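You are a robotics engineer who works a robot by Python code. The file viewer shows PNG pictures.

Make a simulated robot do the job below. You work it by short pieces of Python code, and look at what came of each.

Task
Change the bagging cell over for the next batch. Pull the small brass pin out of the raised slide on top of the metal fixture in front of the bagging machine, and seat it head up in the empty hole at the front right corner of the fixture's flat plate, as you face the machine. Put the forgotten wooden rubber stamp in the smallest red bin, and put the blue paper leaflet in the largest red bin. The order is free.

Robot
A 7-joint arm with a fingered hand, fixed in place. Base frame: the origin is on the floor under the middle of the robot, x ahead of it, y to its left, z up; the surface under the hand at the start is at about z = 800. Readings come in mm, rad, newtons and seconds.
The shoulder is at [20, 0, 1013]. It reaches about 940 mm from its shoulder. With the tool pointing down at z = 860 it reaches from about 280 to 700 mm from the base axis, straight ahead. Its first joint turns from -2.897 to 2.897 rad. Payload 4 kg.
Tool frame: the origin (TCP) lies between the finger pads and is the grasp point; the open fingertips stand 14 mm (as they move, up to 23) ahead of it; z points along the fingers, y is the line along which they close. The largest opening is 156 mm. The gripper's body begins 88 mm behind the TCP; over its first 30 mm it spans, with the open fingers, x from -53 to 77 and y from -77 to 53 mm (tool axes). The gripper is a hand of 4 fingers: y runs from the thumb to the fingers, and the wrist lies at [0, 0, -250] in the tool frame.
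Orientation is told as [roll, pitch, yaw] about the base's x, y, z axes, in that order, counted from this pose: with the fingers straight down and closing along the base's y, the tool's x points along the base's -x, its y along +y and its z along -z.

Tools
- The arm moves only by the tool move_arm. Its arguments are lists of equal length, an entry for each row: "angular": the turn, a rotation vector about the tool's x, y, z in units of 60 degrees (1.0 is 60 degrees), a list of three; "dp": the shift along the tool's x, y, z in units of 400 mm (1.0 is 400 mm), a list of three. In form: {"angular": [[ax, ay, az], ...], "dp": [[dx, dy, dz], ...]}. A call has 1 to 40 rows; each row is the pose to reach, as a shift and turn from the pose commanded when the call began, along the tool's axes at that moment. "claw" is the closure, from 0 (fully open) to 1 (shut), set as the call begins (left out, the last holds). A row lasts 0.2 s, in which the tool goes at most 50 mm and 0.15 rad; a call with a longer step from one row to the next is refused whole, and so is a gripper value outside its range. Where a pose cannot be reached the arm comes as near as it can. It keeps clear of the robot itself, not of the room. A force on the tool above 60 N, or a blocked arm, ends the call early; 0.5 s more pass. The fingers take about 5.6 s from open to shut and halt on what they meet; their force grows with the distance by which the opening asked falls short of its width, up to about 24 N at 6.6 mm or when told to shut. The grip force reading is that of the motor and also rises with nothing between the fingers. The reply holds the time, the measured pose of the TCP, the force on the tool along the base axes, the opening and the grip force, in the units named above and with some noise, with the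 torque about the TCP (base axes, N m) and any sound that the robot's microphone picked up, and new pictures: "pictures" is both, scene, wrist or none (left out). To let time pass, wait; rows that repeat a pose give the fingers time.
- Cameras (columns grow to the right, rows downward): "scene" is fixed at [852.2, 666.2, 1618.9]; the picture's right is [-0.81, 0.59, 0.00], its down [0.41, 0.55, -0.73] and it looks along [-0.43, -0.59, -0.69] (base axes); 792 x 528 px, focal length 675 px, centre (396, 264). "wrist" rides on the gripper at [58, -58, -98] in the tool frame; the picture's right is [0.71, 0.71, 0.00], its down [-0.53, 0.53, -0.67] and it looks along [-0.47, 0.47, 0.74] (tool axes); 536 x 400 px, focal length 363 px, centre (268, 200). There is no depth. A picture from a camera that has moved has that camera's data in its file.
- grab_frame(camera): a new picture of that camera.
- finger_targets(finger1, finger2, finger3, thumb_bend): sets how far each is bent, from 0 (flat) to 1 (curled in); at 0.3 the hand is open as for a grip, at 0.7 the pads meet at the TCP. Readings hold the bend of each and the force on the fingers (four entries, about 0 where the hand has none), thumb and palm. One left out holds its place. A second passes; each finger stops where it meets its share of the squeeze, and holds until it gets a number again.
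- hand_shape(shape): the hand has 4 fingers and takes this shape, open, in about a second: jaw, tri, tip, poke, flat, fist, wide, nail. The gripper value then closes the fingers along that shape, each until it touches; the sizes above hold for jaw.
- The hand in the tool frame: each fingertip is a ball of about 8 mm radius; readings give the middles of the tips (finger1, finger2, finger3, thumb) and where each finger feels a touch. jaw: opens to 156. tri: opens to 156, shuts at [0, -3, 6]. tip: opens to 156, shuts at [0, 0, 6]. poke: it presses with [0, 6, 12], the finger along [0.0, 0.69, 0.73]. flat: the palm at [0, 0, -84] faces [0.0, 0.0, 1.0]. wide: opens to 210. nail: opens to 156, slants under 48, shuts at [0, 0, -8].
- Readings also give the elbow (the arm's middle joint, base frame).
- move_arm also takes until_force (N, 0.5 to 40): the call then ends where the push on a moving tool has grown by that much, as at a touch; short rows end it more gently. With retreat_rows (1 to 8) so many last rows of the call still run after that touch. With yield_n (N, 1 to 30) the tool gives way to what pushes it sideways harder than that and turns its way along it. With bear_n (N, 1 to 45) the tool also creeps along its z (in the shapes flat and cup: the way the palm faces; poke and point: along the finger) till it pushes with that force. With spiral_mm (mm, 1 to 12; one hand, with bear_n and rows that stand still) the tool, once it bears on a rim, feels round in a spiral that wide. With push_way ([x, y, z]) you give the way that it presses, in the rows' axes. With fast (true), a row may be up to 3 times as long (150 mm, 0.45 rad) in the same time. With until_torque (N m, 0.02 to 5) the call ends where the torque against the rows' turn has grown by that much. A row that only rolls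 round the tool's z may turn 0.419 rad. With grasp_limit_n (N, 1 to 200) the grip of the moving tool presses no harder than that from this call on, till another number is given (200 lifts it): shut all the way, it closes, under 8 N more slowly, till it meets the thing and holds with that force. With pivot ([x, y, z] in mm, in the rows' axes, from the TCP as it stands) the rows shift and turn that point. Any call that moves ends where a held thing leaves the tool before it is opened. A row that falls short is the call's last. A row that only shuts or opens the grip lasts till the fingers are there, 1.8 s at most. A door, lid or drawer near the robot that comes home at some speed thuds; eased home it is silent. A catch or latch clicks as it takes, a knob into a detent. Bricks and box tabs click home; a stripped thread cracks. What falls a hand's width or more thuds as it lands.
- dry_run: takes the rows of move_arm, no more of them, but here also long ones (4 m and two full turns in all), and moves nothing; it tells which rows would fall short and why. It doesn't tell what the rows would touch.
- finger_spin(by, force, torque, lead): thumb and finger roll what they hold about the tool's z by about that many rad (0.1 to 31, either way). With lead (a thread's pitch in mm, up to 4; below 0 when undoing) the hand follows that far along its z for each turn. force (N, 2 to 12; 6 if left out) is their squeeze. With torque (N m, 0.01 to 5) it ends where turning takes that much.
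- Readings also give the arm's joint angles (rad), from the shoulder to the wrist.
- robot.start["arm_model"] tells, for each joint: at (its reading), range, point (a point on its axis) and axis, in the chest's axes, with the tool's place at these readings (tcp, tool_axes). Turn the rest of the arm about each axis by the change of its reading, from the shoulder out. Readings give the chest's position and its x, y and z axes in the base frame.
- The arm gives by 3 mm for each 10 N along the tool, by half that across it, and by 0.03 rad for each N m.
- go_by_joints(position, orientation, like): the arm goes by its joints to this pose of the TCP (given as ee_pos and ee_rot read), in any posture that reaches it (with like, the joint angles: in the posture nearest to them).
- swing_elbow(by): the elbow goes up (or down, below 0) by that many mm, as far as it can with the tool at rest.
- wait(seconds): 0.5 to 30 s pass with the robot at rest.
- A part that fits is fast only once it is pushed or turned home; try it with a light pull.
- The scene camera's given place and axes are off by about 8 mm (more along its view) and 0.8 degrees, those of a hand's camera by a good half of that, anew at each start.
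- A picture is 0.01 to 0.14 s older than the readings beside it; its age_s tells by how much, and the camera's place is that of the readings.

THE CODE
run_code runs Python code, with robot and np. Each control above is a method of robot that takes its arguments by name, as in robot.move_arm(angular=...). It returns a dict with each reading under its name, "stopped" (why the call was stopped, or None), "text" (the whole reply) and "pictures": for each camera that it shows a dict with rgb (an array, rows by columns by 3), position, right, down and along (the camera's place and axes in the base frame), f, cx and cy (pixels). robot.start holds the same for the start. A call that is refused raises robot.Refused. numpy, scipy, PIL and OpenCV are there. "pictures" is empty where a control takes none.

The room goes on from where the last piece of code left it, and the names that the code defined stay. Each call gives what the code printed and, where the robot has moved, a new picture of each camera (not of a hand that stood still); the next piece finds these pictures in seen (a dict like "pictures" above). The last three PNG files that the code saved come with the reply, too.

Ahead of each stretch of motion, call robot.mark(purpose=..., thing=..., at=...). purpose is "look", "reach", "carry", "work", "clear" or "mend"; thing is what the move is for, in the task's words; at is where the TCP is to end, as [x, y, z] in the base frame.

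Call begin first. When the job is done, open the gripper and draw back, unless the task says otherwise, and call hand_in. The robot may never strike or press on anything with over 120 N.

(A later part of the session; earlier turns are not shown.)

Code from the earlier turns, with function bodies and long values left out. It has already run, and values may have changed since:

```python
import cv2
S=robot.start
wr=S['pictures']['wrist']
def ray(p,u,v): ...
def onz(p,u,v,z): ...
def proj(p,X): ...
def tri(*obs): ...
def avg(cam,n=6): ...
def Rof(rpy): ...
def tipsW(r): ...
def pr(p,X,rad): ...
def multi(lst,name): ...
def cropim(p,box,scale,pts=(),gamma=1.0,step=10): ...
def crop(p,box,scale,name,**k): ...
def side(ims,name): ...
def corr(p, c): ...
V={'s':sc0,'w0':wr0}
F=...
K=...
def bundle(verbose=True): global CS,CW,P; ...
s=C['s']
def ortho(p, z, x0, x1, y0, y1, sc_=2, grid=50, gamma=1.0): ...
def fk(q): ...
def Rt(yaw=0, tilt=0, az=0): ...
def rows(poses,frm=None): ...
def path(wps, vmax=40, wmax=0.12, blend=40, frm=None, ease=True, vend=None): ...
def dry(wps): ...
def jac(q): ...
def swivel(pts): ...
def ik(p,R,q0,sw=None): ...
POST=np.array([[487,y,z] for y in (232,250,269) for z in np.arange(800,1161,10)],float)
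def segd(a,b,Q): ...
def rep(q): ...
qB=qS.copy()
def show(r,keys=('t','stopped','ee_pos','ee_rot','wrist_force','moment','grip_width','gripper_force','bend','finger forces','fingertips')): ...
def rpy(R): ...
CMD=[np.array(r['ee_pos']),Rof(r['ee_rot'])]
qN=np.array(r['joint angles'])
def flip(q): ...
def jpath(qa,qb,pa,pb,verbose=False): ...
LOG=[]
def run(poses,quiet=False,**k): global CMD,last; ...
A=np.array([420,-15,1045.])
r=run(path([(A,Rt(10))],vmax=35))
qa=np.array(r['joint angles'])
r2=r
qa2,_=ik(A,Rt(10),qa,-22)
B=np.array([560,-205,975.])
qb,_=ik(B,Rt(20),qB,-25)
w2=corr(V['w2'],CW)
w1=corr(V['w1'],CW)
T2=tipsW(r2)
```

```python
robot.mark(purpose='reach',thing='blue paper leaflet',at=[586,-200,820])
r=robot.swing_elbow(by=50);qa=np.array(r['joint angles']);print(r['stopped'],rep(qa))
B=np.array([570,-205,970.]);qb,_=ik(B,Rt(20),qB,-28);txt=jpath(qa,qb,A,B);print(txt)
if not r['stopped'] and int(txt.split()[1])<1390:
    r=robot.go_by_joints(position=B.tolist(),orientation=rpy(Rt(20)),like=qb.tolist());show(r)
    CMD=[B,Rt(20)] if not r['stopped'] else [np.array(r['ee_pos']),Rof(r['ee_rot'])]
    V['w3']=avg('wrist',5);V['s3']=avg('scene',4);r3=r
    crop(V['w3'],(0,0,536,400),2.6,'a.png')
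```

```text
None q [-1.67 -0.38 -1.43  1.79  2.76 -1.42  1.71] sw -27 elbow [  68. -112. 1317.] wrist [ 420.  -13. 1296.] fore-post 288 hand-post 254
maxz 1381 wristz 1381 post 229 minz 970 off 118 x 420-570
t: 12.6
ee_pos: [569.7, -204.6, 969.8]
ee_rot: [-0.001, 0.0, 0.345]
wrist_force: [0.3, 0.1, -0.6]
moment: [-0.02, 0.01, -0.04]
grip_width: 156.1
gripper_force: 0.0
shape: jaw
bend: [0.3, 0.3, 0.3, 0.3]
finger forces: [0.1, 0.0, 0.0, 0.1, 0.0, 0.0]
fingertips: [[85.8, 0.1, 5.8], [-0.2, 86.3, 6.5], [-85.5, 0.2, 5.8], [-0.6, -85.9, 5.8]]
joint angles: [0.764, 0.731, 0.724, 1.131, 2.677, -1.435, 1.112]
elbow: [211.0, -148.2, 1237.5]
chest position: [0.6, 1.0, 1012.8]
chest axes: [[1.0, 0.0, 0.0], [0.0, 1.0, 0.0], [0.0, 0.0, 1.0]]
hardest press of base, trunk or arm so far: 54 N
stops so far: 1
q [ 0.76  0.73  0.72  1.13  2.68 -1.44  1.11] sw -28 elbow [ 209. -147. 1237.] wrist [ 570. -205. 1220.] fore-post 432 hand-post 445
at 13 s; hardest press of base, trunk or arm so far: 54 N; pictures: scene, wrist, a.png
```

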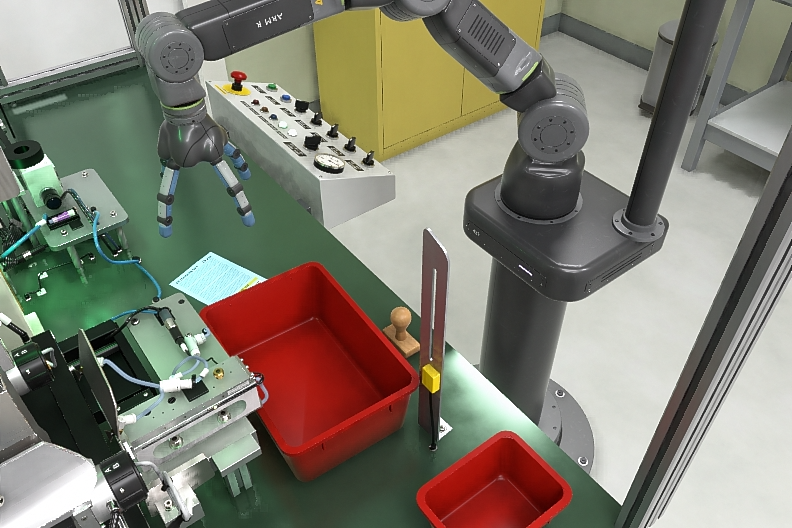

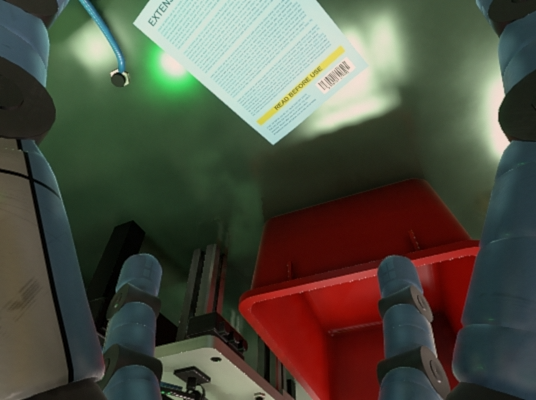

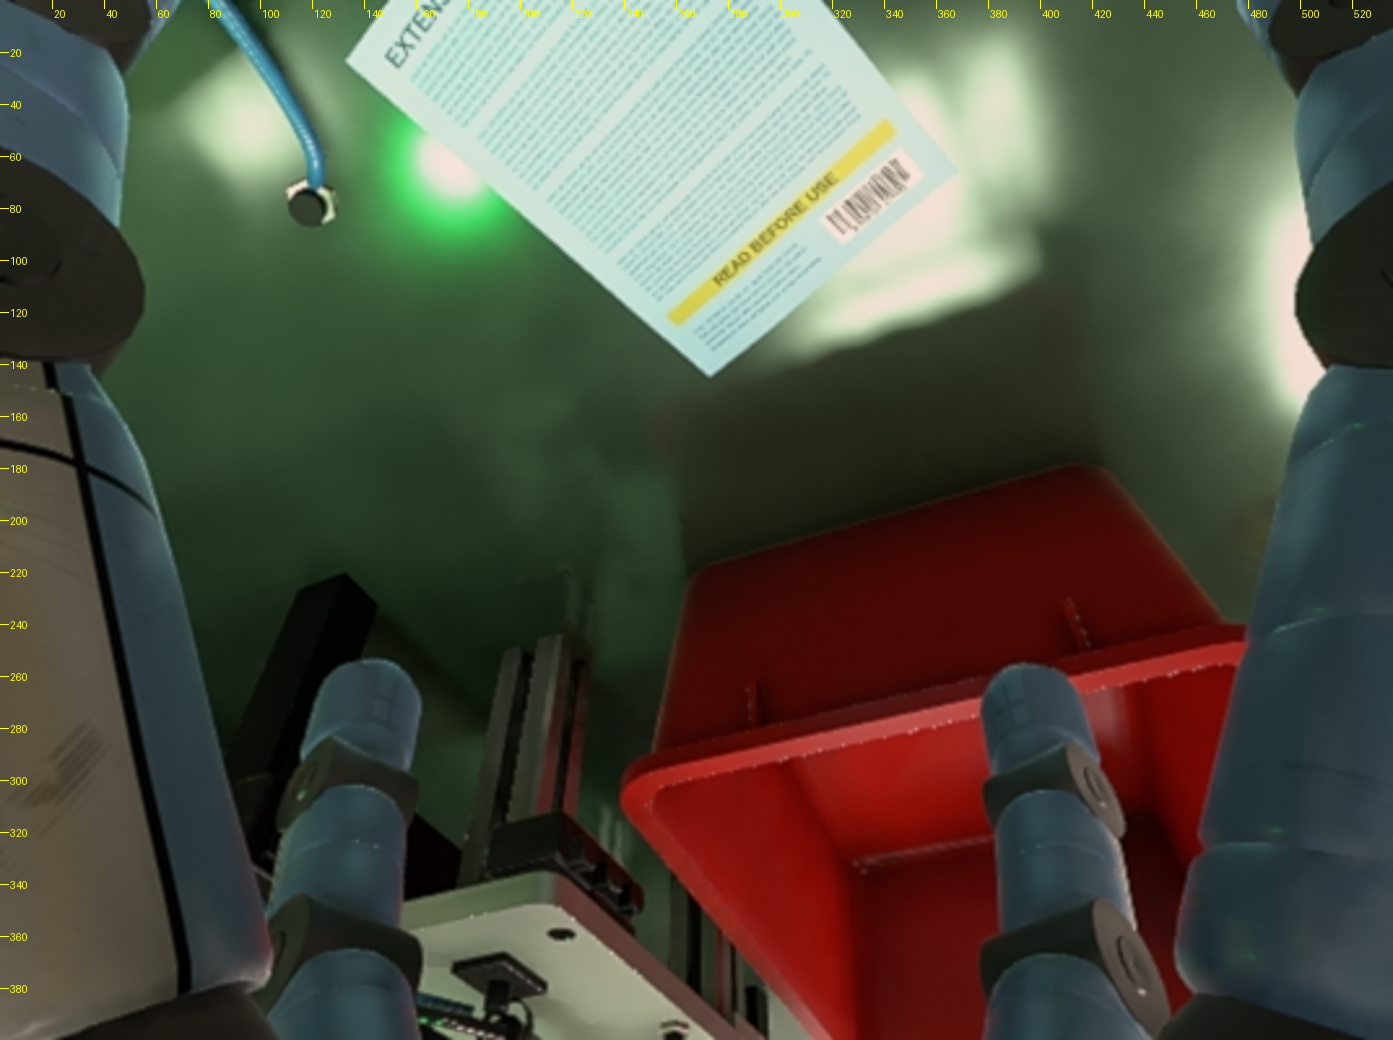

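```python
def blob(p,u,v,r=8,dark=True):
    u0,v0=int(u)-r,int(v)-r
    g=p['rgb'][v0:v0+2*r+1,u0:u0+2*r+1].astype(float).mean(2)
    g=cv2.resize(g,None,fx=8,fy=8,interpolation=cv2.INTER_CUBIC)
    cu,cv_=int((u-u0)*8),int((v-v0)*8)
    lo=g[cv_-6:cv_+7,cu-6:cu+7].min();bg=np.median(np.r_[g[0],g[-1],g[:,0],g[:,-1]])
    n,lab=cv2.connectedComponents((g<(lo+bg)/2).astype(np.uint8))
    sub=lab[cv_-6:cv_+7,cu-6:cu+7];l=np.bincount(sub[sub>0]).argmax()
    yy,xx=np.nonzero(lab==l);ev=np.sqrt(np.linalg.eigvalsh(np.cov(xx,yy)))*4/8
    c=(round(u0+(xx.mean()+.5)/8,2),round(v0+(yy.mean()+.5)/8,2));print('blob',np.array(c),ev);return c
F['hole']={'s':blob(V['s'],181.4,301.6,6),'w1':blob(V['w1'],58,43.8,6),'w3':blob(V['w3'],216,359.5,8)}
F['knob']={'s':(400.9,316.7),'w2':(340.6,132.5)}
F['foot'].update(w2=(367.2,214.8),w1=(389.8,63.5))
F['blk']['w1']=(223.6,185.6);F['pad']['w1']=(168.6,204.2);F['slot_top']['w1']=(365.5,244.8)
F['stc1']={'s':(382.7,329.7),'w2':(306.5,92.5)}
F['stc2']={'s':(420.7,345),'w2':(360,123.5)}
F['lc1']={'s':(169.0,284.2),'w3':(133,23.5)}
K+=[('s',T2[2],(307,212.8)),('s',T2[1],(396.8,209.8))]
C=bundle();s=C['s'];w3=C['w3']
zt=P['lc1'][2]
LC=np.array([P['lc1'],onz(w3,273,145,zt),onz(w3,368.8,66,zt),onz(s,210.5,251.7,zt)]);print(LC,LC.mean(0),[np.linalg.norm(LC[i]-LC[i-1]) for i in range(4)],np.degrees(np.arctan2(*(LC[1]-LC[0])[1::-1])))
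side([ortho(s,zt,490,700,-300,-100,3.5),ortho(w3,zt,490,700,-300,-100,3.5)],'a.png')
side([cropim(w3,(120,0,200,60),8),cropim(w3,(240,95,320,155),8)],'b.png')
```

```text
blob [181.47 301.75] [3.927 6.174]
blob [57.99 43.85] [4.662 8.949]
blob [215.98 359.31] [ 4.104 10.356]
CS [ 4.69   3.296 18.527] [  3.454 -11.882  21.031] CW [-0.762 -1.951 -6.219] [-0.892  1.217  1.554]
h1 [ 703.   152.9 1002.7] {'s': (-0.0, -0.0), 'w0': (0.0, -0.0)}
h2 [ 704.6  136.4 1002.6] {'s': (-0.0, -0.0), 'w0': (0.0, -0.0)}
blk [711.6 217.9 936.5] {'s': (0.3, 0.1), 'w0': (-0.2, -0.1), 'w1': (-0.3, 0.1)}
blk2 [761.5 217.5 936.9] {'s': (-0.2, -0.1), 'w0': (0.2, -0.0)}
pad [ 734.7  163.1 1004.3] {'s': (-0.1, -0.0), 'w0': (-0.2, 0.0), 'w1': (0.4, 0.0)}
slot_top [ 486.7  249.9 1111.1] {'s': (0.2, -0.0), 'w0': (0.1, -0.2), 'w1': (-0.4, 0.2)}
slot_bot [486.8 249.8 956.7] {'s': (0.6, -0.0), 'w0': (-0.4, 0.0)}
foot [458.9 267.9 801.1] {'s': (-0.2, 0.1), 'w0': (0.2, -0.3), 'w2': (-0.3, 0.4), 'w1': (0.2, -0.1)}
hole [688.4 -46.  944.5] {'s': (-0.0, -0.2), 'w1': (-0.1, 0.3), 'w3': (0.1, -0.2)}
knob [420.   98.9 859.3] {'s': (-0.2, 0.0), 'w2': (0.1, 0.0)}
stc1 [434.1  69.5 813.2] {'s': (-0.2, 0.0), 'w2': (0.1, -0.0)}
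stc2 [406.3 130.2 812.7] {'s': (-0.3, 0.1), 'w2': (0.2, 0.0)}
lc1 [ 655.5 -248.1  799.4] {'s': (0.6, 0.1), 'w3': (-0.2, 0.0)}
[('s', [0.4, -0.1]), ('s', [-0.5, -0.1]), ('s', [-0.3, -0.3]), ('w0', [0.7, 0.3]), ('w0', [2.0, -0.3]), ('s', [-0.3, -0.2]), ('s', [-0.8, 0.4])]
[[ 655.456 -248.126  799.365]
 [ 608.286 -116.19   799.365]
 [ 514.219 -149.685  799.365]
 [ 562.42  -281.709  799.365]] [ 585.095 -198.928  799.365] [np.float64(98.91151392159338), np.float64(140.11503266623313), np.float64(99.85192857676523), np.float64(140.5485078865805)] 109.67319305967216
at 13 s; hardest press of base, trunk or arm so far: 54 N; pictures: a.png, b.png
```

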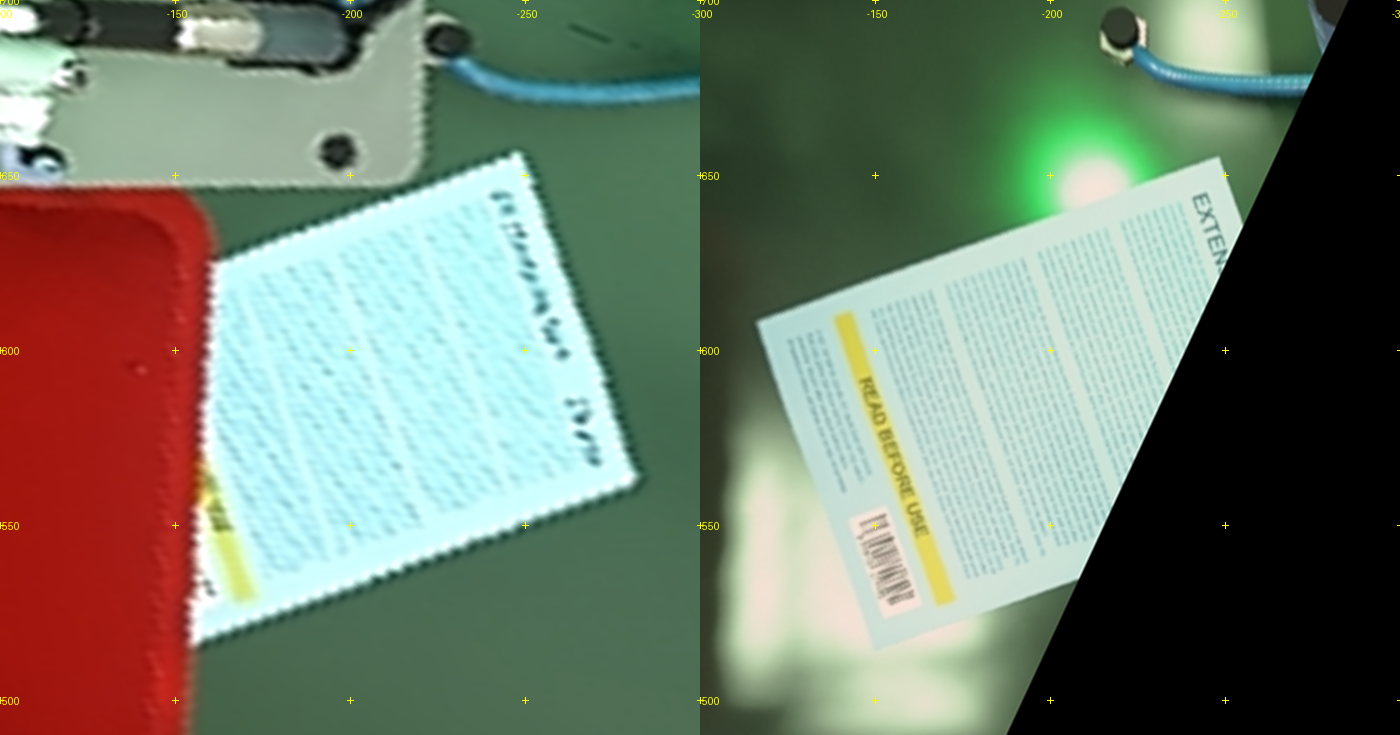

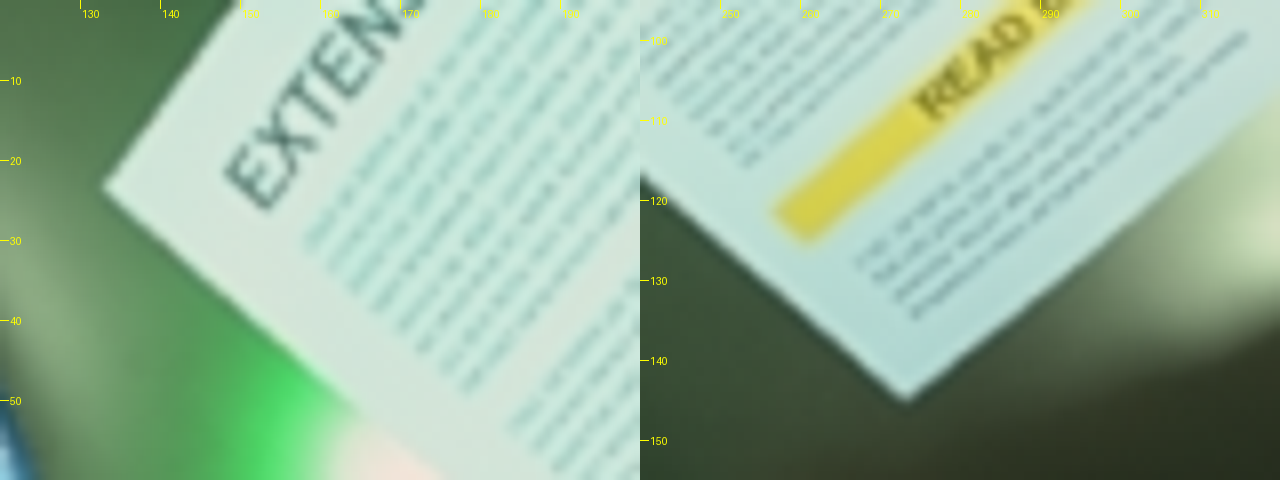

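```python
robot.mark(purpose='reach',thing='blue paper leaflet',at=[585,-199,823])
r=robot.hand_shape(shape='tip');print(r['fingertips'],r['bend'],r['grip_width'])
r=run(path([((585,-199,832),Rt(19.7))],vmax=16),claw=0.5)
V['w4']=avg('wrist',4)
```

```text
[[112.4, -0.1, -10.1], [-0.2, 86.3, 6.5], [-112.6, -1.0, -10.2], [-0.6, -85.9, 5.8]] [0.07, 0.3, 0.07, 0.25] 156.2
t: 16.3
ee_pos: [585.6, -198.4, 830.2]
ee_rot: [-0.001, 0.001, 0.345]
wrist_force: [-0.2, -0.3, 0.0]
moment: [-0.02, 0.01, -0.02]
grip_width: 77.5
gripper_force: 0.0
shape: tip
bend: [0.0, 0.5, 0.0, 0.5]
finger forces: [0.0, 0.1, 0.1, 0.0, 0.1, 0.0]
fingertips: [[113.4, 0.4, -11.1], [-0.2, 47.2, 5.4], [-113.8, -0.5, -10.8], [0.1, -47.0, 6.2]]
joint angles: [0.787, 0.939, 0.778, 1.25, 2.487, -1.204, 1.234]
elbow: [237.8, -177.7, 1182.2]
joints allow a turn about the tool's z of: [1.92, -4.363]
chest position: [0.6, 1.0, 1012.8]
chest axes: [[1.0, 0.0, 0.0], [0.0, 1.0, 0.0], [0.0, 0.0, 1.0]]
hardest press of base, trunk or arm so far: 54 N
stops so far: 1
q [ 0.79  0.94  0.78  1.25  2.49 -1.2   1.23] sw -35 elbow [ 235. -179. 1184.] wrist [ 586. -199. 1081.] fore-post 431 hand-post 442
at 16 s; hardest press of base, trunk or arm so far: 54 N; pictures: scene, wrist
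```

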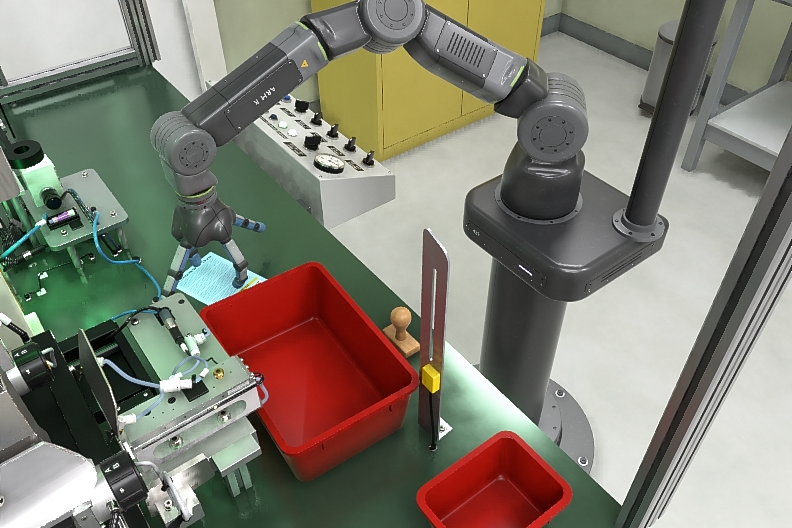

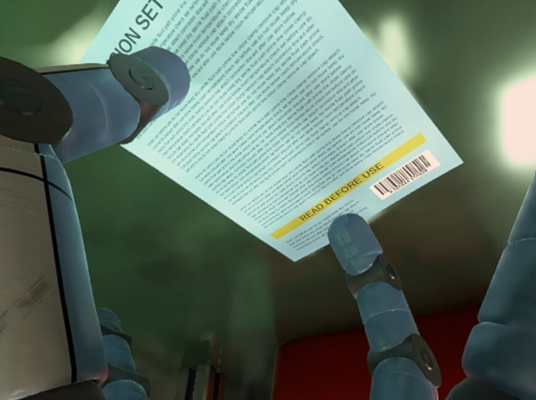

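```python
def line(d,n,R=None):
    return [(CMD[0]+np.array(d,float)*(i+1)/n,CMD[1]) for i in range(n)]
def still(n): return [(CMD[0].copy(),CMD[1])]*n
r=run(line((0,0,-22),8),until_force=2.5,quiet=True);print(r['ee_pos'],r['wrist_force'],r['finger forces'],r['stopped'])
robot.mark(purpose='work',thing='blue paper leaflet',at=[585,-199,813])
r=run(still(8),claw=0.78,bear_n=5)
V['w5']=avg('wrist',3)
```

```text
** CMD resynced
[585.5, -199.2, 816.6] [0.8, 0.3, 0.9] [0.0, 0.0, 0.0, 0.0, 0.0, 0.1] stopped in row 8: the force on the tool changed by as much as was asked; the commanded pose now lies on the row's line, as far along as the tool got
** CMD resynced
t: 21.8
ee_pos: [585.5, -199.3, 814.6]
ee_rot: [-0.002, 0.0, 0.345]
wrist_force: [-0.8, 0.5, 4.5]
mean force: [-0.24, 0.18, 7.0]
moment: [-0.02, 0.0, 0.03]
grip_width: 11.8
gripper_force: 0.6
shape: tip
bend: [0.07, 0.69, 0.07, 0.68]
finger forces: [0.1, 0.0, 0.1, 0.0, 0.1, 0.1]
fingertips: [[111.4, 0.3, -7.8], [0.2, 11.9, 3.6], [-111.9, -0.4, -7.7], [0.0, -9.1, 3.9]]
joint angles: [0.784, 0.958, 0.766, 1.264, 2.475, -1.171, 1.243]
elbow: [235.7, -181.0, 1178.9]
joints allow a turn about the tool's z of: [1.92, -4.363]
chest position: [0.5, 1.0, 1012.8]
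chest axes: [[1.0, 0.0, 0.0001], [0.0, 1.0, 0.0], [-0.0001, 0.0, 1.0]]
hardest press of base, trunk or arm so far: 54 N
stops so far: 1
q [ 0.78  0.96  0.77  1.26  2.48 -1.17  1.24] sw -35 elbow [ 238. -181. 1178.] wrist [ 585. -198. 1064.] fore-post 432 hand-post 441
at 22 s; hardest press of base, trunk or arm so far: 54 N; pictures: scene, wrist
```

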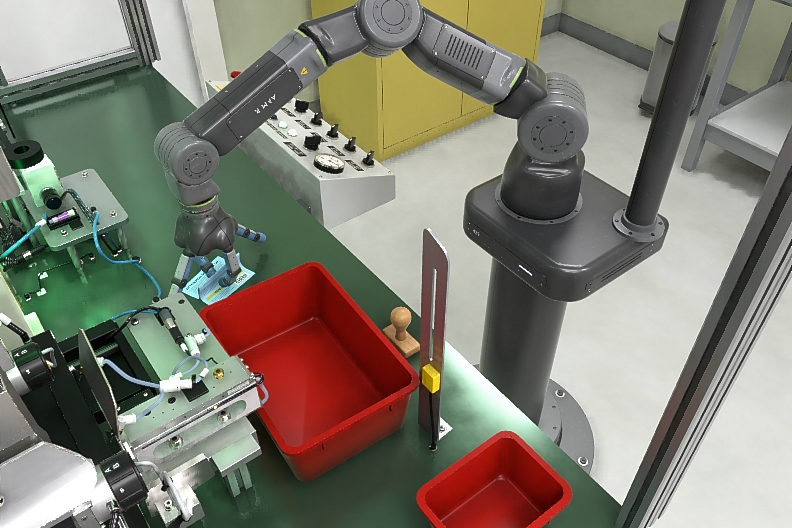

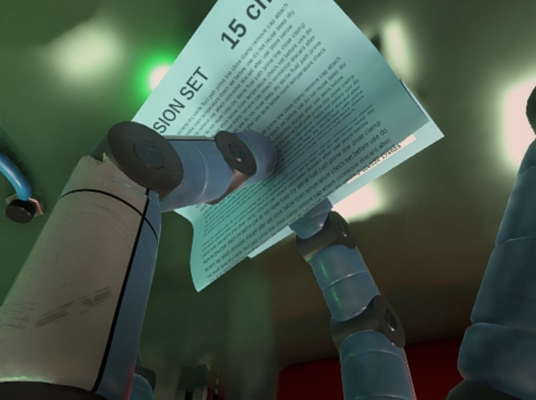

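```python
r=run(still(4),claw=1.0,grasp_limit_n=8,quiet=True);print(r['grip_width'],r['gripper_force'],r['finger forces'],r['fingertips'],r['wrist_force'])
robot.mark(purpose='carry',thing='blue paper leaflet',at=[582,85,850])
r=run(path([((585,-195,900),Rt(19.7))],vmax=20))
```

```text
10.8 7.9 [0.1, 0.0, 0.1, 0.0, 0.1, 0.1] [[97.7, -0.3, 1.6], [0.2, 8.0, 2.8], [-97.4, 0.4, 1.9], [-0.8, -6.9, 2.6]] [0.3, -1.0, 3.0]
t: 25.2
ee_pos: [584.3, -193.9, 895.4]
ee_rot: [-0.001, 0.001, 0.345]
wrist_force: [0.6, -0.4, -0.2]
moment: [0.03, -0.01, 0.0]
grip_width: 10.6
gripper_force: 7.6
shape: tip
bend: [0.21, 0.71, 0.21, 0.68]
finger forces: [0.0, 0.1, 0.1, 0.0, 0.1, 0.0]
fingertips: [[95.3, 0.7, 2.8], [0.2, 8.0, 2.8], [-94.8, -0.2, 2.5], [-0.8, -7.2, 4.4]]
joint angles: [0.792, 0.857, 0.817, 1.206, 2.534, -1.319, 1.213]
elbow: [221.5, -168.1, 1207.2]
joints allow a turn about the tool's z of: [1.92, -4.363]
chest position: [0.6, 1.0, 1012.8]
chest axes: [[1.0, 0.0, 0.0], [0.0, 1.0, 0.0], [0.0, 0.0, 1.0]]
hardest press of base, trunk or arm so far: 54 N
stops so far: 1
q [ 0.79  0.86  0.82  1.21  2.53 -1.32  1.21] sw -34 elbow [ 224. -168. 1207.] wrist [ 584. -194. 1146.] fore-post 425 hand-post 437
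at 25 s; hardest press of base, trunk or arm so far: 54 N; pictures: scene, wrist
```

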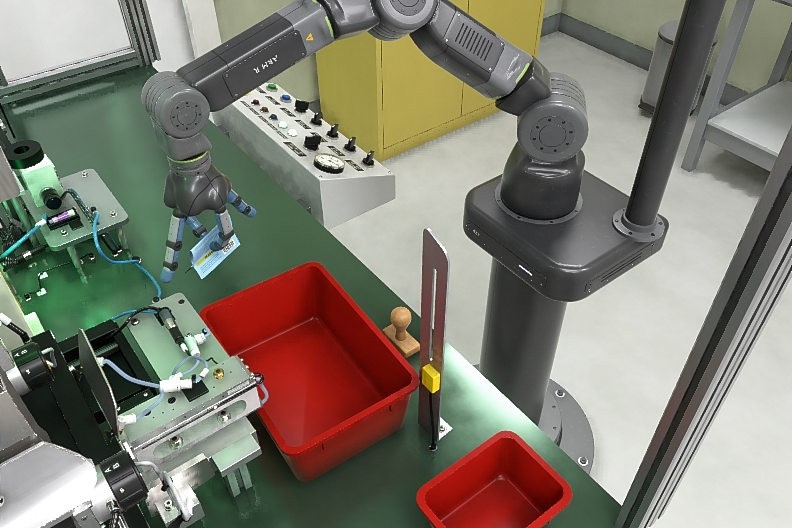

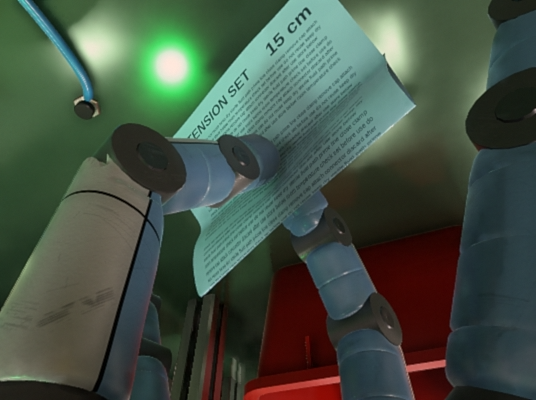

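```python
w1=C['w1'];w2=C['w2'];w0=C['w0']
OB={}
for n,a,b in [('pin',(218.6,373),(167.6,194.6)),('small white',(204.3,372.6),(156.2,196)),('big white front',(190,384),(150.5,207)),('big white back',(161,386),(131.5,213)),('cupR',(102,361),(76,208)),('cupL',(133,419),(136,239.5)),('sensor grey',(165,315),(64,85)),('valve',(195,351),(126,128.5)),('elbow',(204.6,331),(115,93))]:
    OB[n],e=tri((s,*a),(w1,*b));print(n,OB[n].round(0),e)
for z in (903,908):
    side([ortho(c,z,440,760,-90,280,1.4) for c in (s,w1,w2)],f'z{z}.png')
side([ortho(c,802,440,760,-90,280,1.4) for c in (s,w1,w2)],f'z802.png')
dry([((580,-150,990),Rt(35)),((575,90,990),Rt(88)),((580,92,835),Rt(88))])
```

```text
pin [ 716.  150. 1008.] [0.1, 0.1]
small white [ 729.  141. 1010.] [0.0, 0.0]
big white front [ 749.  148. 1013.] [1.1, 1.1]
big white back [ 776.  136. 1020.] [1.1, 1.1]
cupR [ 815.   79. 1035.] [0.1, 0.1]
cupL [ 816.  168. 1029.] [0.5, 0.5]
sensor grey [719. -18. 961.] [0.7, 0.7]
valve [714.  63. 961.] [0.8, 0.8]
elbow [688.  29. 950.] [0.4, 0.4]
every row is in reach
fingertips at the last pose, as now bent (base frame): [[576.0, -3.0, 829.0], [572.0, 92.0, 829.0], [583.0, 187.0, 829.0], [587.0, 92.0, 828.0]]
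at 25 s; hardest press of base, trunk or arm so far: 54 N; pictures: scene, wrist, z903.png, z908.png, z802.png
```

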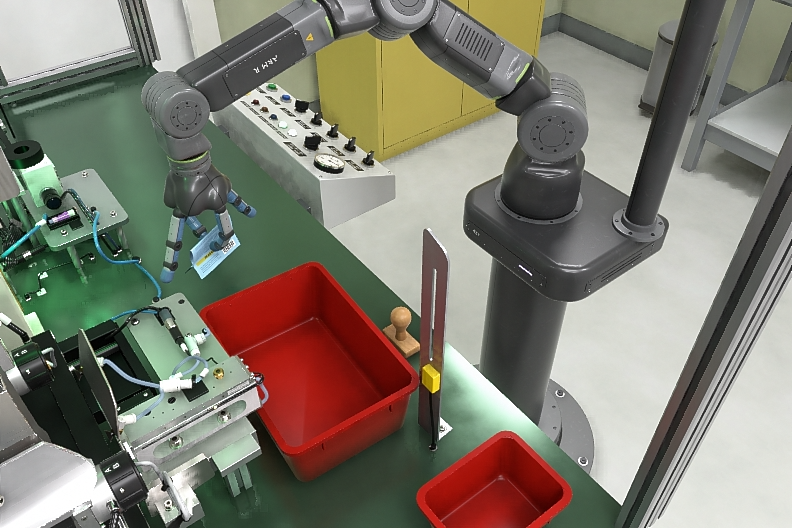

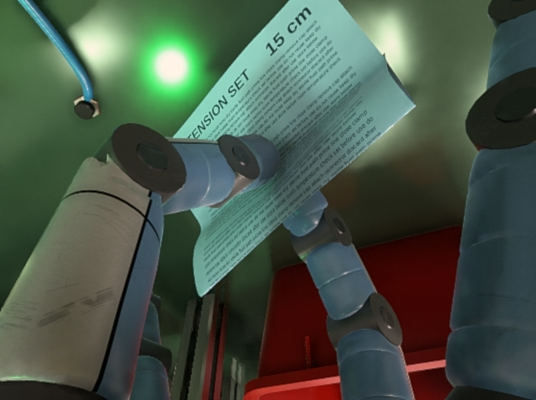

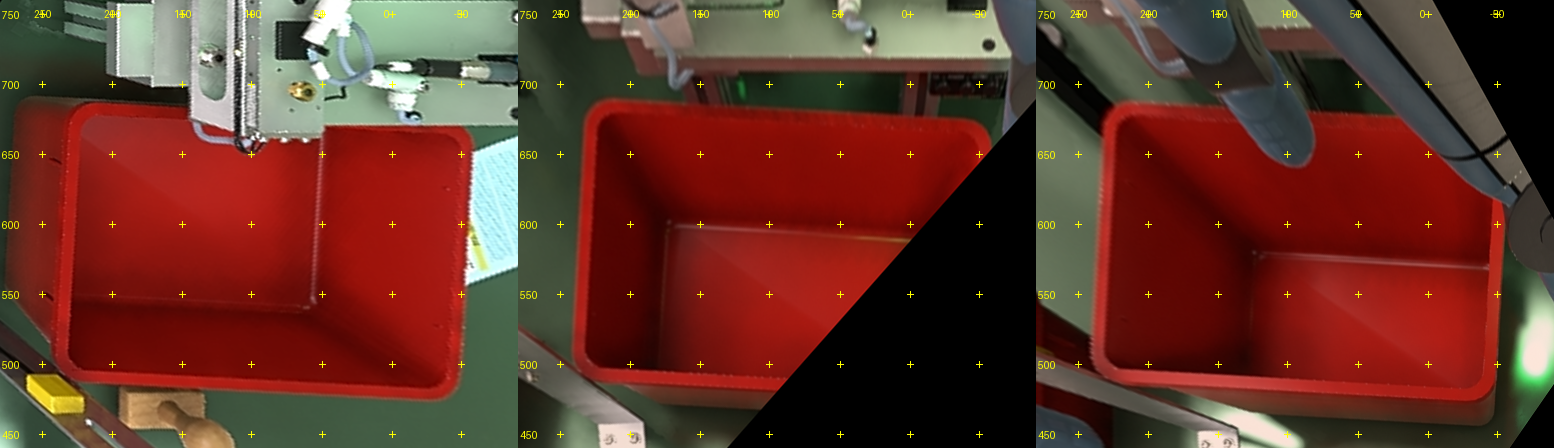

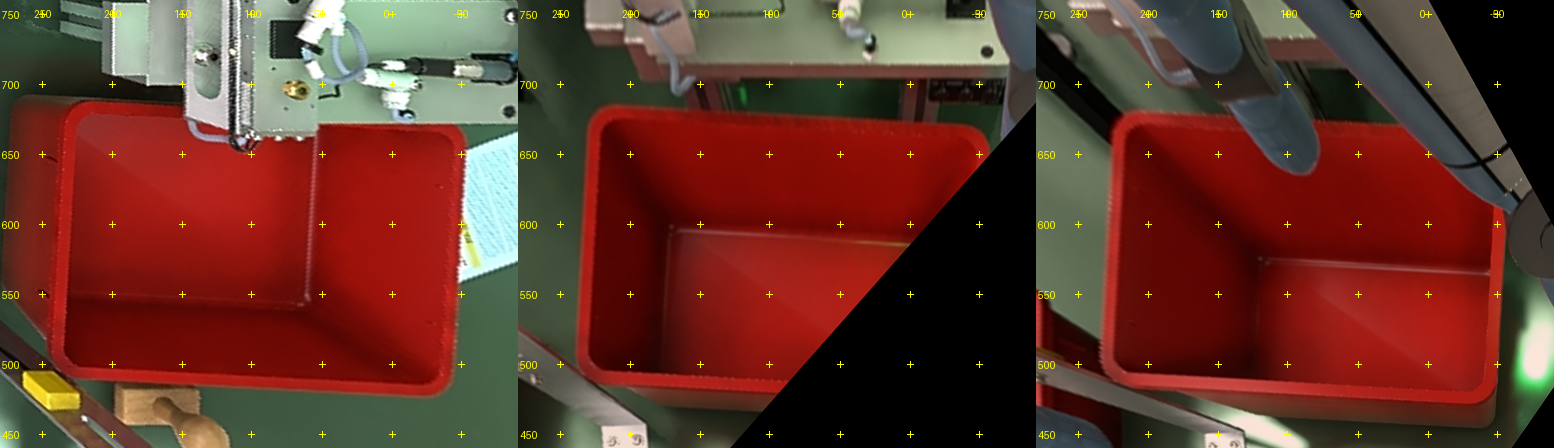

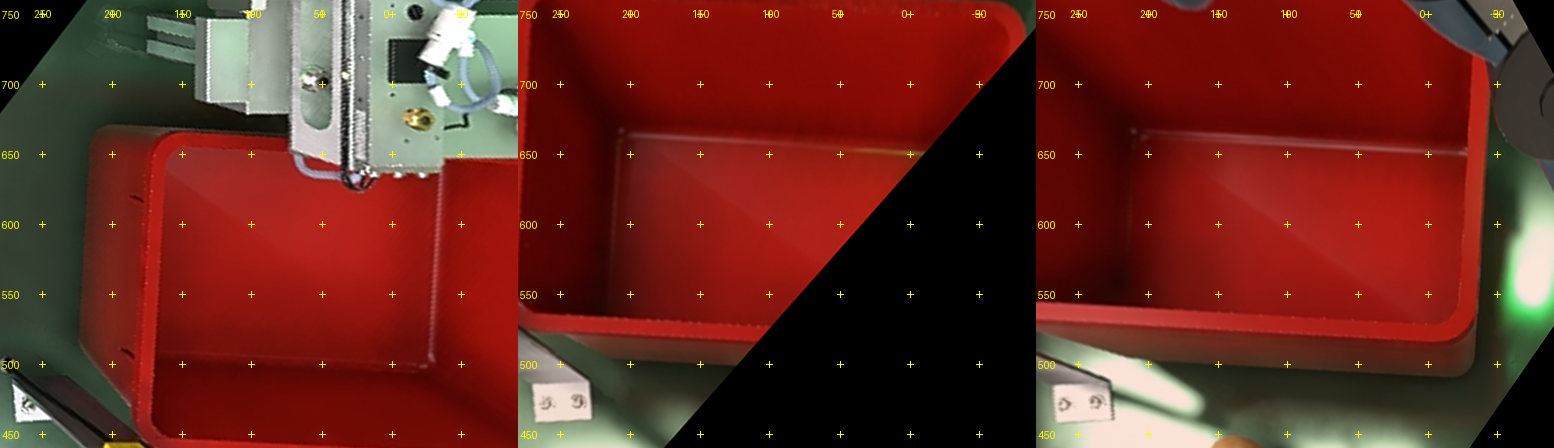

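```python
_R=Rof(S['ee_rot']);MP=_R.T@(wr['position']-np.array(S['ee_pos']));MR=_R.T@np.array([wr['right'],wr['down'],wr['along']]).T
def posefrom(p):
    B=np.array([p['right'],p['down'],p['along']]).T;U,_,Vt=np.linalg.svd(B@MR.T);R=U@Vt
    return [p['position']-R@MP,R]
def now(): return posefrom(robot.grab_frame(camera='wrist')['pictures']['wrist'])
print(MP,[now()[0] for _ in range(3)],CMD[0])
CMD=now()
robot.mark(purpose='carry',thing='blue paper leaflet',at=[581,92,848])
r=run(path([((580,-170,985),Rt(40)),((578,92,990),Rt(78)),((581,92,848),Rt(78))],vmax=32,blend=60))
```

```text
[ 57.386 -57.716 -98.915] [array([ 582.926, -196.87 ,  894.238]), array([ 582.926, -196.87 ,  894.238]), array([ 582.926, -196.87 ,  894.238])] [ 585. -195.  900.]
t: 29.2
ee_pos: [583.6, 93.0, 851.7]
ee_rot: [0.004, -0.012, 1.356]
wrist_force: [0.0, -0.7, -0.1]
moment: [-0.02, -0.02, 0.02]
grip_width: 10.5
gripper_force: 7.9
shape: tip
bend: [0.21, 0.71, 0.21, 0.68]
finger forces: [0.0, 0.1, 0.1, 0.0, 0.0, 0.0]
fingertips: [[95.3, 0.7, 2.8], [0.2, 8.0, 2.8], [-94.8, -0.2, 2.5], [-0.8, -7.2, 4.4]]
joint angles: [0.436, 0.908, 0.969, 1.391, 2.393, -1.227, 0.808]
elbow: [276.1, -84.0, 1200.1]
joints allow a turn about the tool's z of: [2.443, -4.014]
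chest position: [0.6, 1.0, 1012.8]
chest axes: [[1.0, 0.0, 0.0], [0.0, 1.0, 0.0], [0.0, 0.0, 1.0]]
hardest press of base, trunk or arm so far: 54 N
stops so far: 1
q [ 0.44  0.91  0.97  1.39  2.39 -1.23  0.81] sw -41 elbow [ 277.  -86. 1197.] wrist [ 584.   91. 1102.] fore-post 171 hand-post 168
at 29 s; hardest press of base, trunk or arm so far: 54 N; pictures: scene, wrist
```

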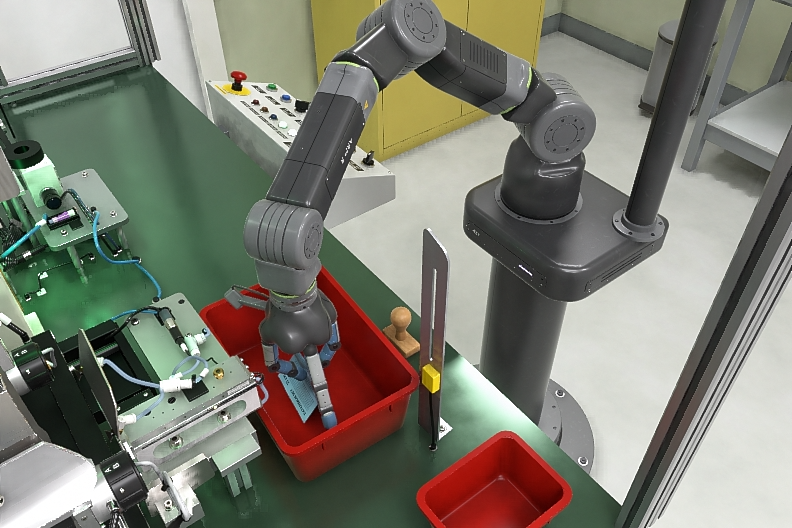

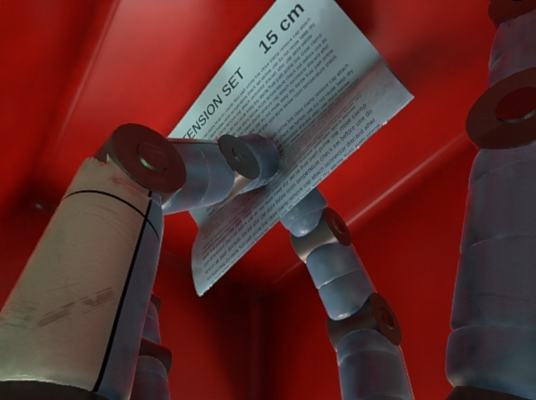

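```python
print(now()[0])
robot.mark(purpose='clear',thing='blue paper leaflet',at=[581,92,848])
r=run(still(8),claw=0.45,pictures='wrist')
print(posefrom(r['pictures']['wrist'])[0],now()[0])
```

```text
[583.654  92.768 850.403]
t: 31.8
ee_pos: [583.7, 92.7, 852.1]
ee_rot: [0.002, -0.012, 1.356]
wrist_force: [0.5, -0.7, -0.1]
mean force: [-0.12, -0.08, -0.14]
moment: [0.03, -0.02, 0.0]
grip_width: 85.7
gripper_force: 0.1
shape: tip
bend: [0.03, 0.48, 0.03, 0.48]
finger forces: [0.0, 0.0, 0.1, 0.1, 0.0, 0.1]
fingertips: [[113.3, 0.5, -11.3], [-0.8, 50.6, 7.1], [-114.0, -0.2, -11.5], [-0.5, -51.2, 6.6]]
joint angles: [0.436, 0.906, 0.969, 1.393, 2.393, -1.227, 0.808]
elbow: [276.1, -84.0, 1200.1]
joints allow a turn about the tool's z of: [2.443, -4.014]
chest position: [0.6, 1.0, 1012.8]
chest axes: [[1.0, 0.0, 0.0], [0.0, 1.0, 0.0], [0.0, 0.0, 1.0]]
hardest press of base, trunk or arm so far: 54 N
stops so far: 1
q [ 0.44  0.91  0.97  1.39  2.39 -1.23  0.81] sw -41 elbow [ 277.  -86. 1197.] wrist [ 583.   92. 1103.] fore-post 170 hand-post 168
[583.697  92.419 850.775] [583.697  92.419 850.775]
at 32 s; hardest press of base, trunk or arm so far: 54 N; pictures: scene, wrist
```

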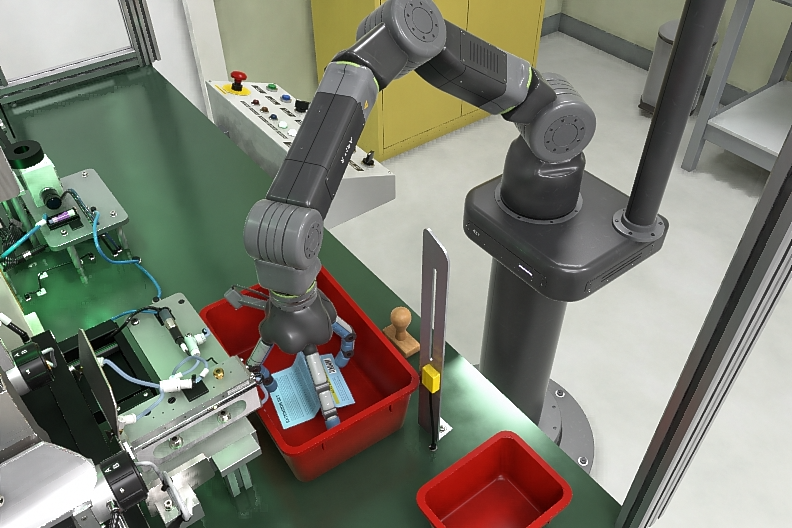

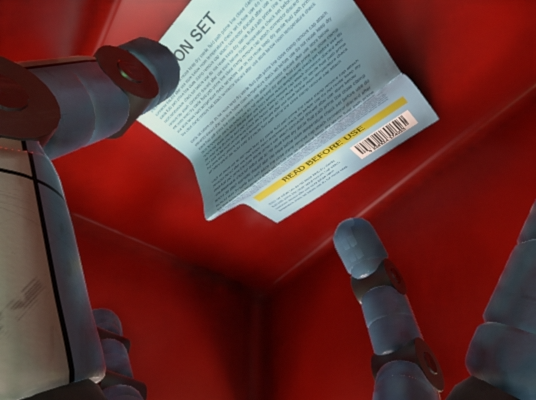

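```python
V['w6']=avg('wrist',2)
prs=[(S,wr),(r3,V['w3']),(r,V['w6'])]
for rr,pp in prs:
    _R=Rof(rr['ee_rot']);print(_R.T@(pp['position']-np.array(rr['ee_pos'])),(_R.T@np.array([pp['right'],pp['down'],pp['along']]).T).T.ravel())
def yline(obs):
    A=[];b=[]
    for p,u,v in obs:
        o,d=ray(p,u,v);n=np.array([d[2],-d[0]]);n/=np.linalg.norm(n);A.append(n);b.append(n@o[[0,2]])
    xz=np.linalg.lstsq(np.array(A),np.array(b),rcond=None)[0];return xz,[onz(p,u,v,xz[1]).round(0) for p,u,v in obs]
print(yline([(s,82,330),(s,100,371),(s,115,403),(w1,75,244.5),(w1,100,258)]))
side([cropim(s,(60,280,240,440),4.5,gamma=.7),cropim(w1,(40,140,200,300),4.5,gamma=.7)],'a.png')
side([cropim(s,(195,355,240,395),16),cropim(w1,(145,175,185,215),16)],'b.png')
```

```text
[ 57.386 -57.716 -98.915] [ 0.707  0.707  0.001 -0.525  0.526 -0.669 -0.473  0.473  0.743]
[ 58.341 -57.767 -99.842] [ 0.707  0.707 -0.    -0.527  0.527 -0.667 -0.471  0.472  0.745]
[ 57.672 -57.574 -97.714] [ 0.707  0.707  0.002 -0.526  0.527 -0.668 -0.473  0.471  0.744]
(array([ 821.931, 1075.695]), [array([ 819.,   65., 1076.]), array([ 823.,  131., 1076.]), array([ 824.,  178., 1076.]), array([ 822.,  103., 1076.]), array([ 821.,  139., 1076.])])
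at 32 s; hardest press of base, trunk or arm so far: 54 N; pictures: a.png, b.png
```

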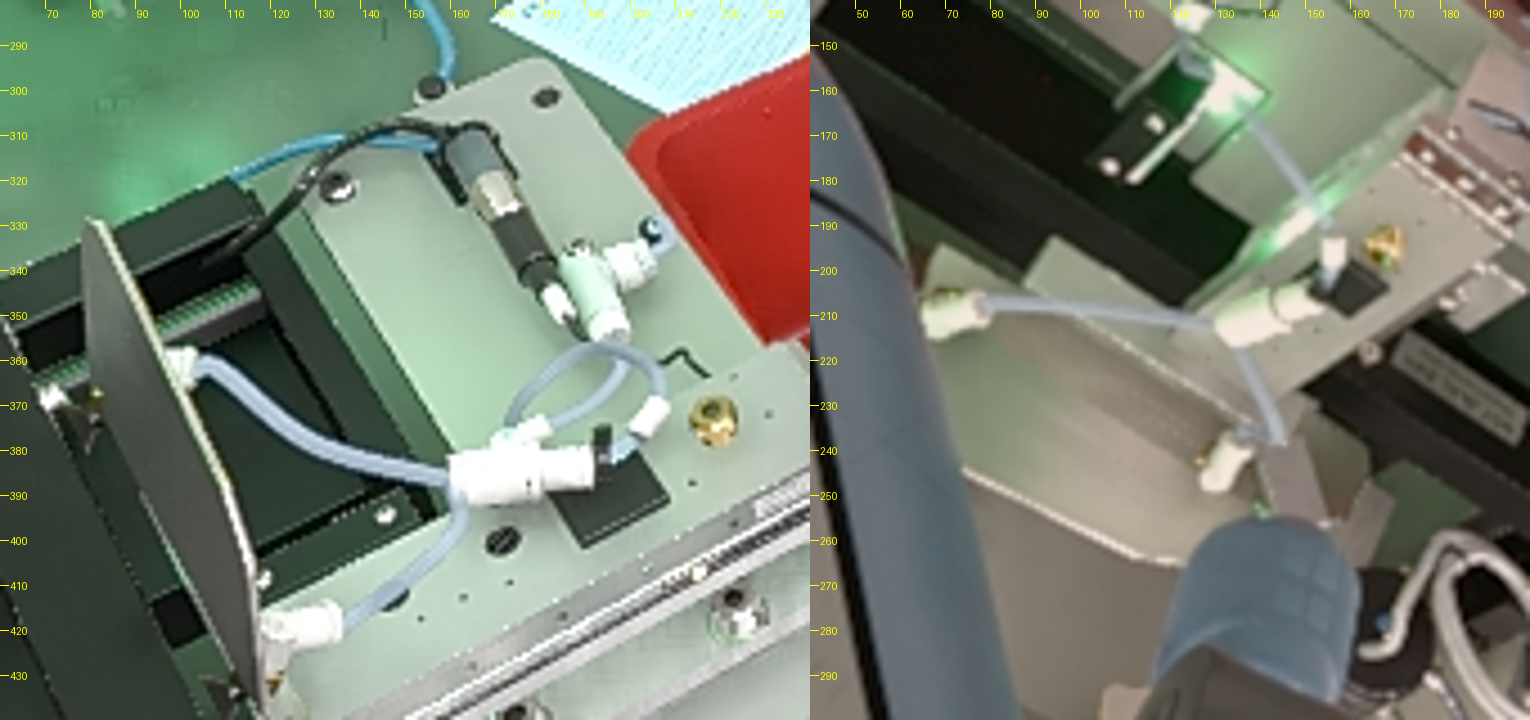

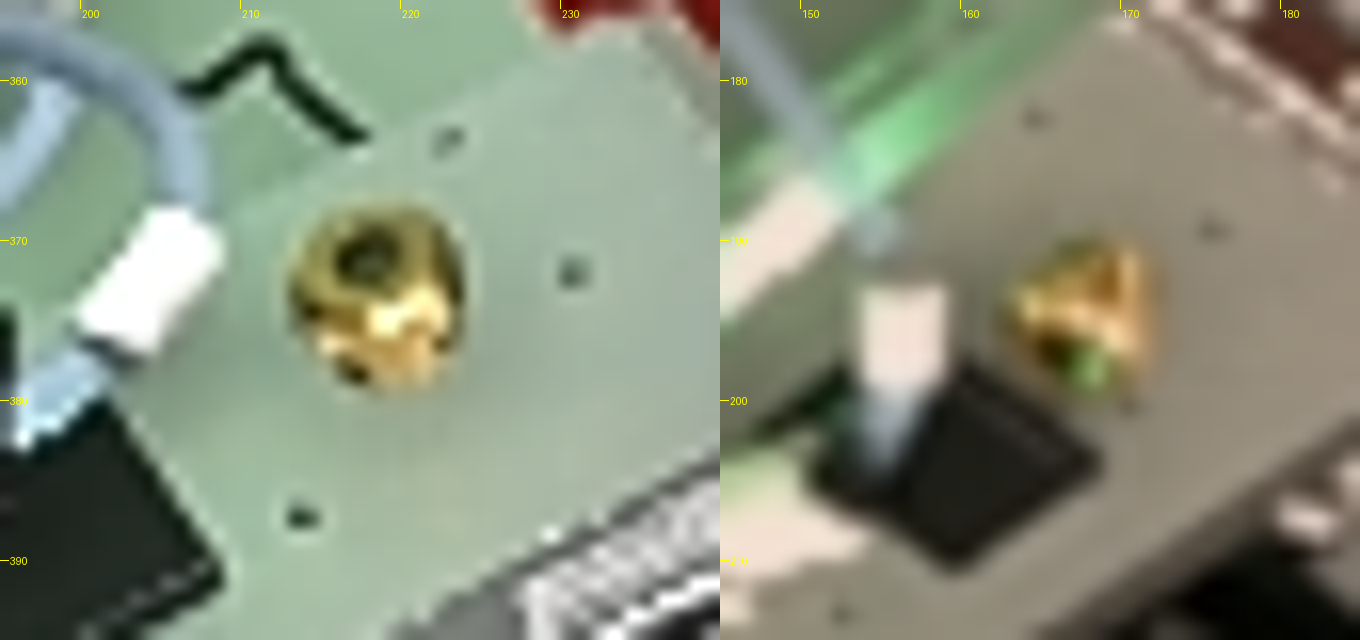

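```python
MP=np.array([57.8,-57.7,-98.4]);MR=np.array([[.7071,.7071,0],[-.5263,.5263,-.668],[-.4723,.4723,.744]]).T
BOX={'plate':((677,-65,930),(780,220,945)),'sensor':((703,-48,944),(730,70,975)),'slide':((684,125,944),(840,185,1003)),'cable':((668,150,940),(690,185,1000)),'fit':((724,120,1000),(790,156,1027)),'tube':((770,70,1000),(822,175,1040)),'vplate':((819,60,990),(828,192,1077)),'machine':((850,-300,800),(1100,400,1400)),'post':((483,230,800),(500,272,1160)),'rimR':((478,-60,800),(680,-42,905)),'rimL':((488,224,800),(688,244,905)),'rimF':((476,-55,800),(497,244,905)),'rimB':((666,-60,800),(688,235,905)),'upright':((355,535,800),(410,600,1600))}
def handpts(p,R,open_=30,side_=114,shape='tip'):
    o={}
    for n,d in (('f1',(1,0)),('f2',(0,1)),('f3',(-1,0)),('th',(0,-1))):
        if shape=='tip' and n in('f1','f3'): ch=[(40,-88),(side_*.75,-45),(side_,-11 if side_>105 else 3)]
        else: t=open_/2+8;ch=[(40,-88),(max(t+18,48),-42),(t+9,-12),(t,6)]
        pts=[np.array(a)+(np.array(b)-a)*u for a,b in zip(ch,ch[1:]) for u in np.linspace(0,1,5)]
        o[n]=(np.array([[d[0]*a,d[1]*a,z] for a,z in pts])@R.T+p,9.5)
    o['cam']=(np.array([[58,-58,-98.]])@R.T+p,22);o['palm']=(np.array([[0,0,-115.]])@R.T+p,55);o['wrist']=(np.array([[0,0,-180.],[0,0,-250]])@R.T+p,55)
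    return o
def clear(poses,lim=35,**k):
    best={}
    for i,(p,R) in enumerate(poses):
        for n,(pts,rad) in handpts(np.array(p,float),R,**k).items():
            for b,(lo,hi) in BOX.items():
                d=np.linalg.norm(np.maximum(0,np.maximum(np.array(lo)-pts,pts-np.array(hi))),axis=1).min()-rad
                if d<best.get((n,b),(lim,))[0]:best[(n,b)]=(round(d),i)
    print(len(poses),'rows',sorted(best.items(),key=lambda a:a[1]))
CMD=now();print(CMD[0],rpy(CMD[1]))
RP=Rt(-20,30,-20);PIN=np.array([716,150,1008.]);G=PIN+[0,0,4]-6*RP[:,2]
pre=G-42*RP[:,2]
ps=path([((582,93,1020),Rt(78)),((615,125,1085),Rt(25,14,-20)),(pre,RP)],vmax=35,blend=50)
clear(ps,open_=60);clear([(G,RP)]);clear([(P['hole']+[0,0,9]-6*RP[:,2],RP)]);clear([(P['hole']+[0,0,9]-6*RP[:,2],RP)],open_=12,side_=95)
for sw in (-35,-50):
    for p in (pre,G,G+[0,0,40]):print(rep(ik(p,RP,np.array(r['joint angles']),sw)[0]))
print(robot.dry_run(**rows(ps+[(G,RP),(G+[0,0,45],RP),(P['hole']+[0,0,70],RP),(P['hole']+[0,0,12],RP)]))['text'])
```

```text
[583.763  92.93  851.395] [0.0007575245620388138, -0.01285107666781471, 1.3556892772535234]
22 rows [(('f3', 'rimL'), (10, 0)), (('f1', 'rimR'), (14, 1)), (('th', 'rimB'), (18, 0)), (('f2', 'rimF'), (22, 0)), (('cam', 'plate'), (30, 0)), (('th', 'plate'), (30, 1))]
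1 rows [(('f2', 'slide'), (0, 0)), (('th', 'slide'), (0, 0)), (('f2', 'fit'), (6, 0)), (('th', 'fit'), (6, 0)), (('f3', 'vplate'), (10, 0)), (('th', 'cable'), (21, 0)), (('f2', 'cable'), (26, 0)), (('f3', 'tube'), (34, 0))]
1 rows [(('f2', 'sensor'), (-3, 0)), (('f2', 'plate'), (-1, 0)), (('th', 'plate'), (-1, 0)), (('th', 'sensor'), (20, 0)), (('f1', 'rimR'), (24, 0))]
1 rows [(('f2', 'plate'), (-1, 0)), (('th', 'plate'), (-1, 0)), (('f2', 'sensor'), (0, 0)), (('th', 'sensor'), (13, 0)), (('f1', 'rimR'), (15, 0))]
q [ 0.07  0.77  0.86  0.98  2.15 -1.3   2.58] sw -35 elbow [ 266.   11. 1230.] wrist [ 576.  201. 1270.] fore-post 133 hand-post 137
q [ 0.06  0.83  0.82  0.96  2.14 -1.24  2.58] sw -35 elbow [ 279.   11. 1214.] wrist [ 596.  194. 1234.] fore-post 119 hand-post 137
q [ 0.02  0.83  0.8   0.84  2.17 -1.32  2.5 ] sw -35 elbow [ 277.   23. 1215.] wrist [ 596.  194. 1274.] fore-post 140 hand-post 157
q [ 0.17  0.88  1.15  0.98  1.91 -1.4   2.63] sw -50 elbow [ 283.   -9. 1209.] wrist [ 576.  201. 1270.] fore-post 133 hand-post 137
q [ 0.16  0.94  1.11  0.96  1.89 -1.34  2.63] sw -50 elbow [ 294.  -10. 1193.] wrist [ 596.  194. 1234.] fore-post 121 hand-post 137
q [ 0.1   0.92  1.09  0.84  1.92 -1.41  2.55] sw -50 elbow [ 291.    6. 1198.] wrist [ 596.  194. 1274.] fore-post 141 hand-post 157
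every row is in reach
fingertips at the last pose, as now bent (base frame): [[590.0, -9.0, 910.0], [709.0, 3.0, 951.0], [776.0, -75.0, 1024.0], [674.0, -93.0, 953.0]]
at 32 s; hardest press of base, trunk or arm so far: 54 N; pictures: scene, wrist
```

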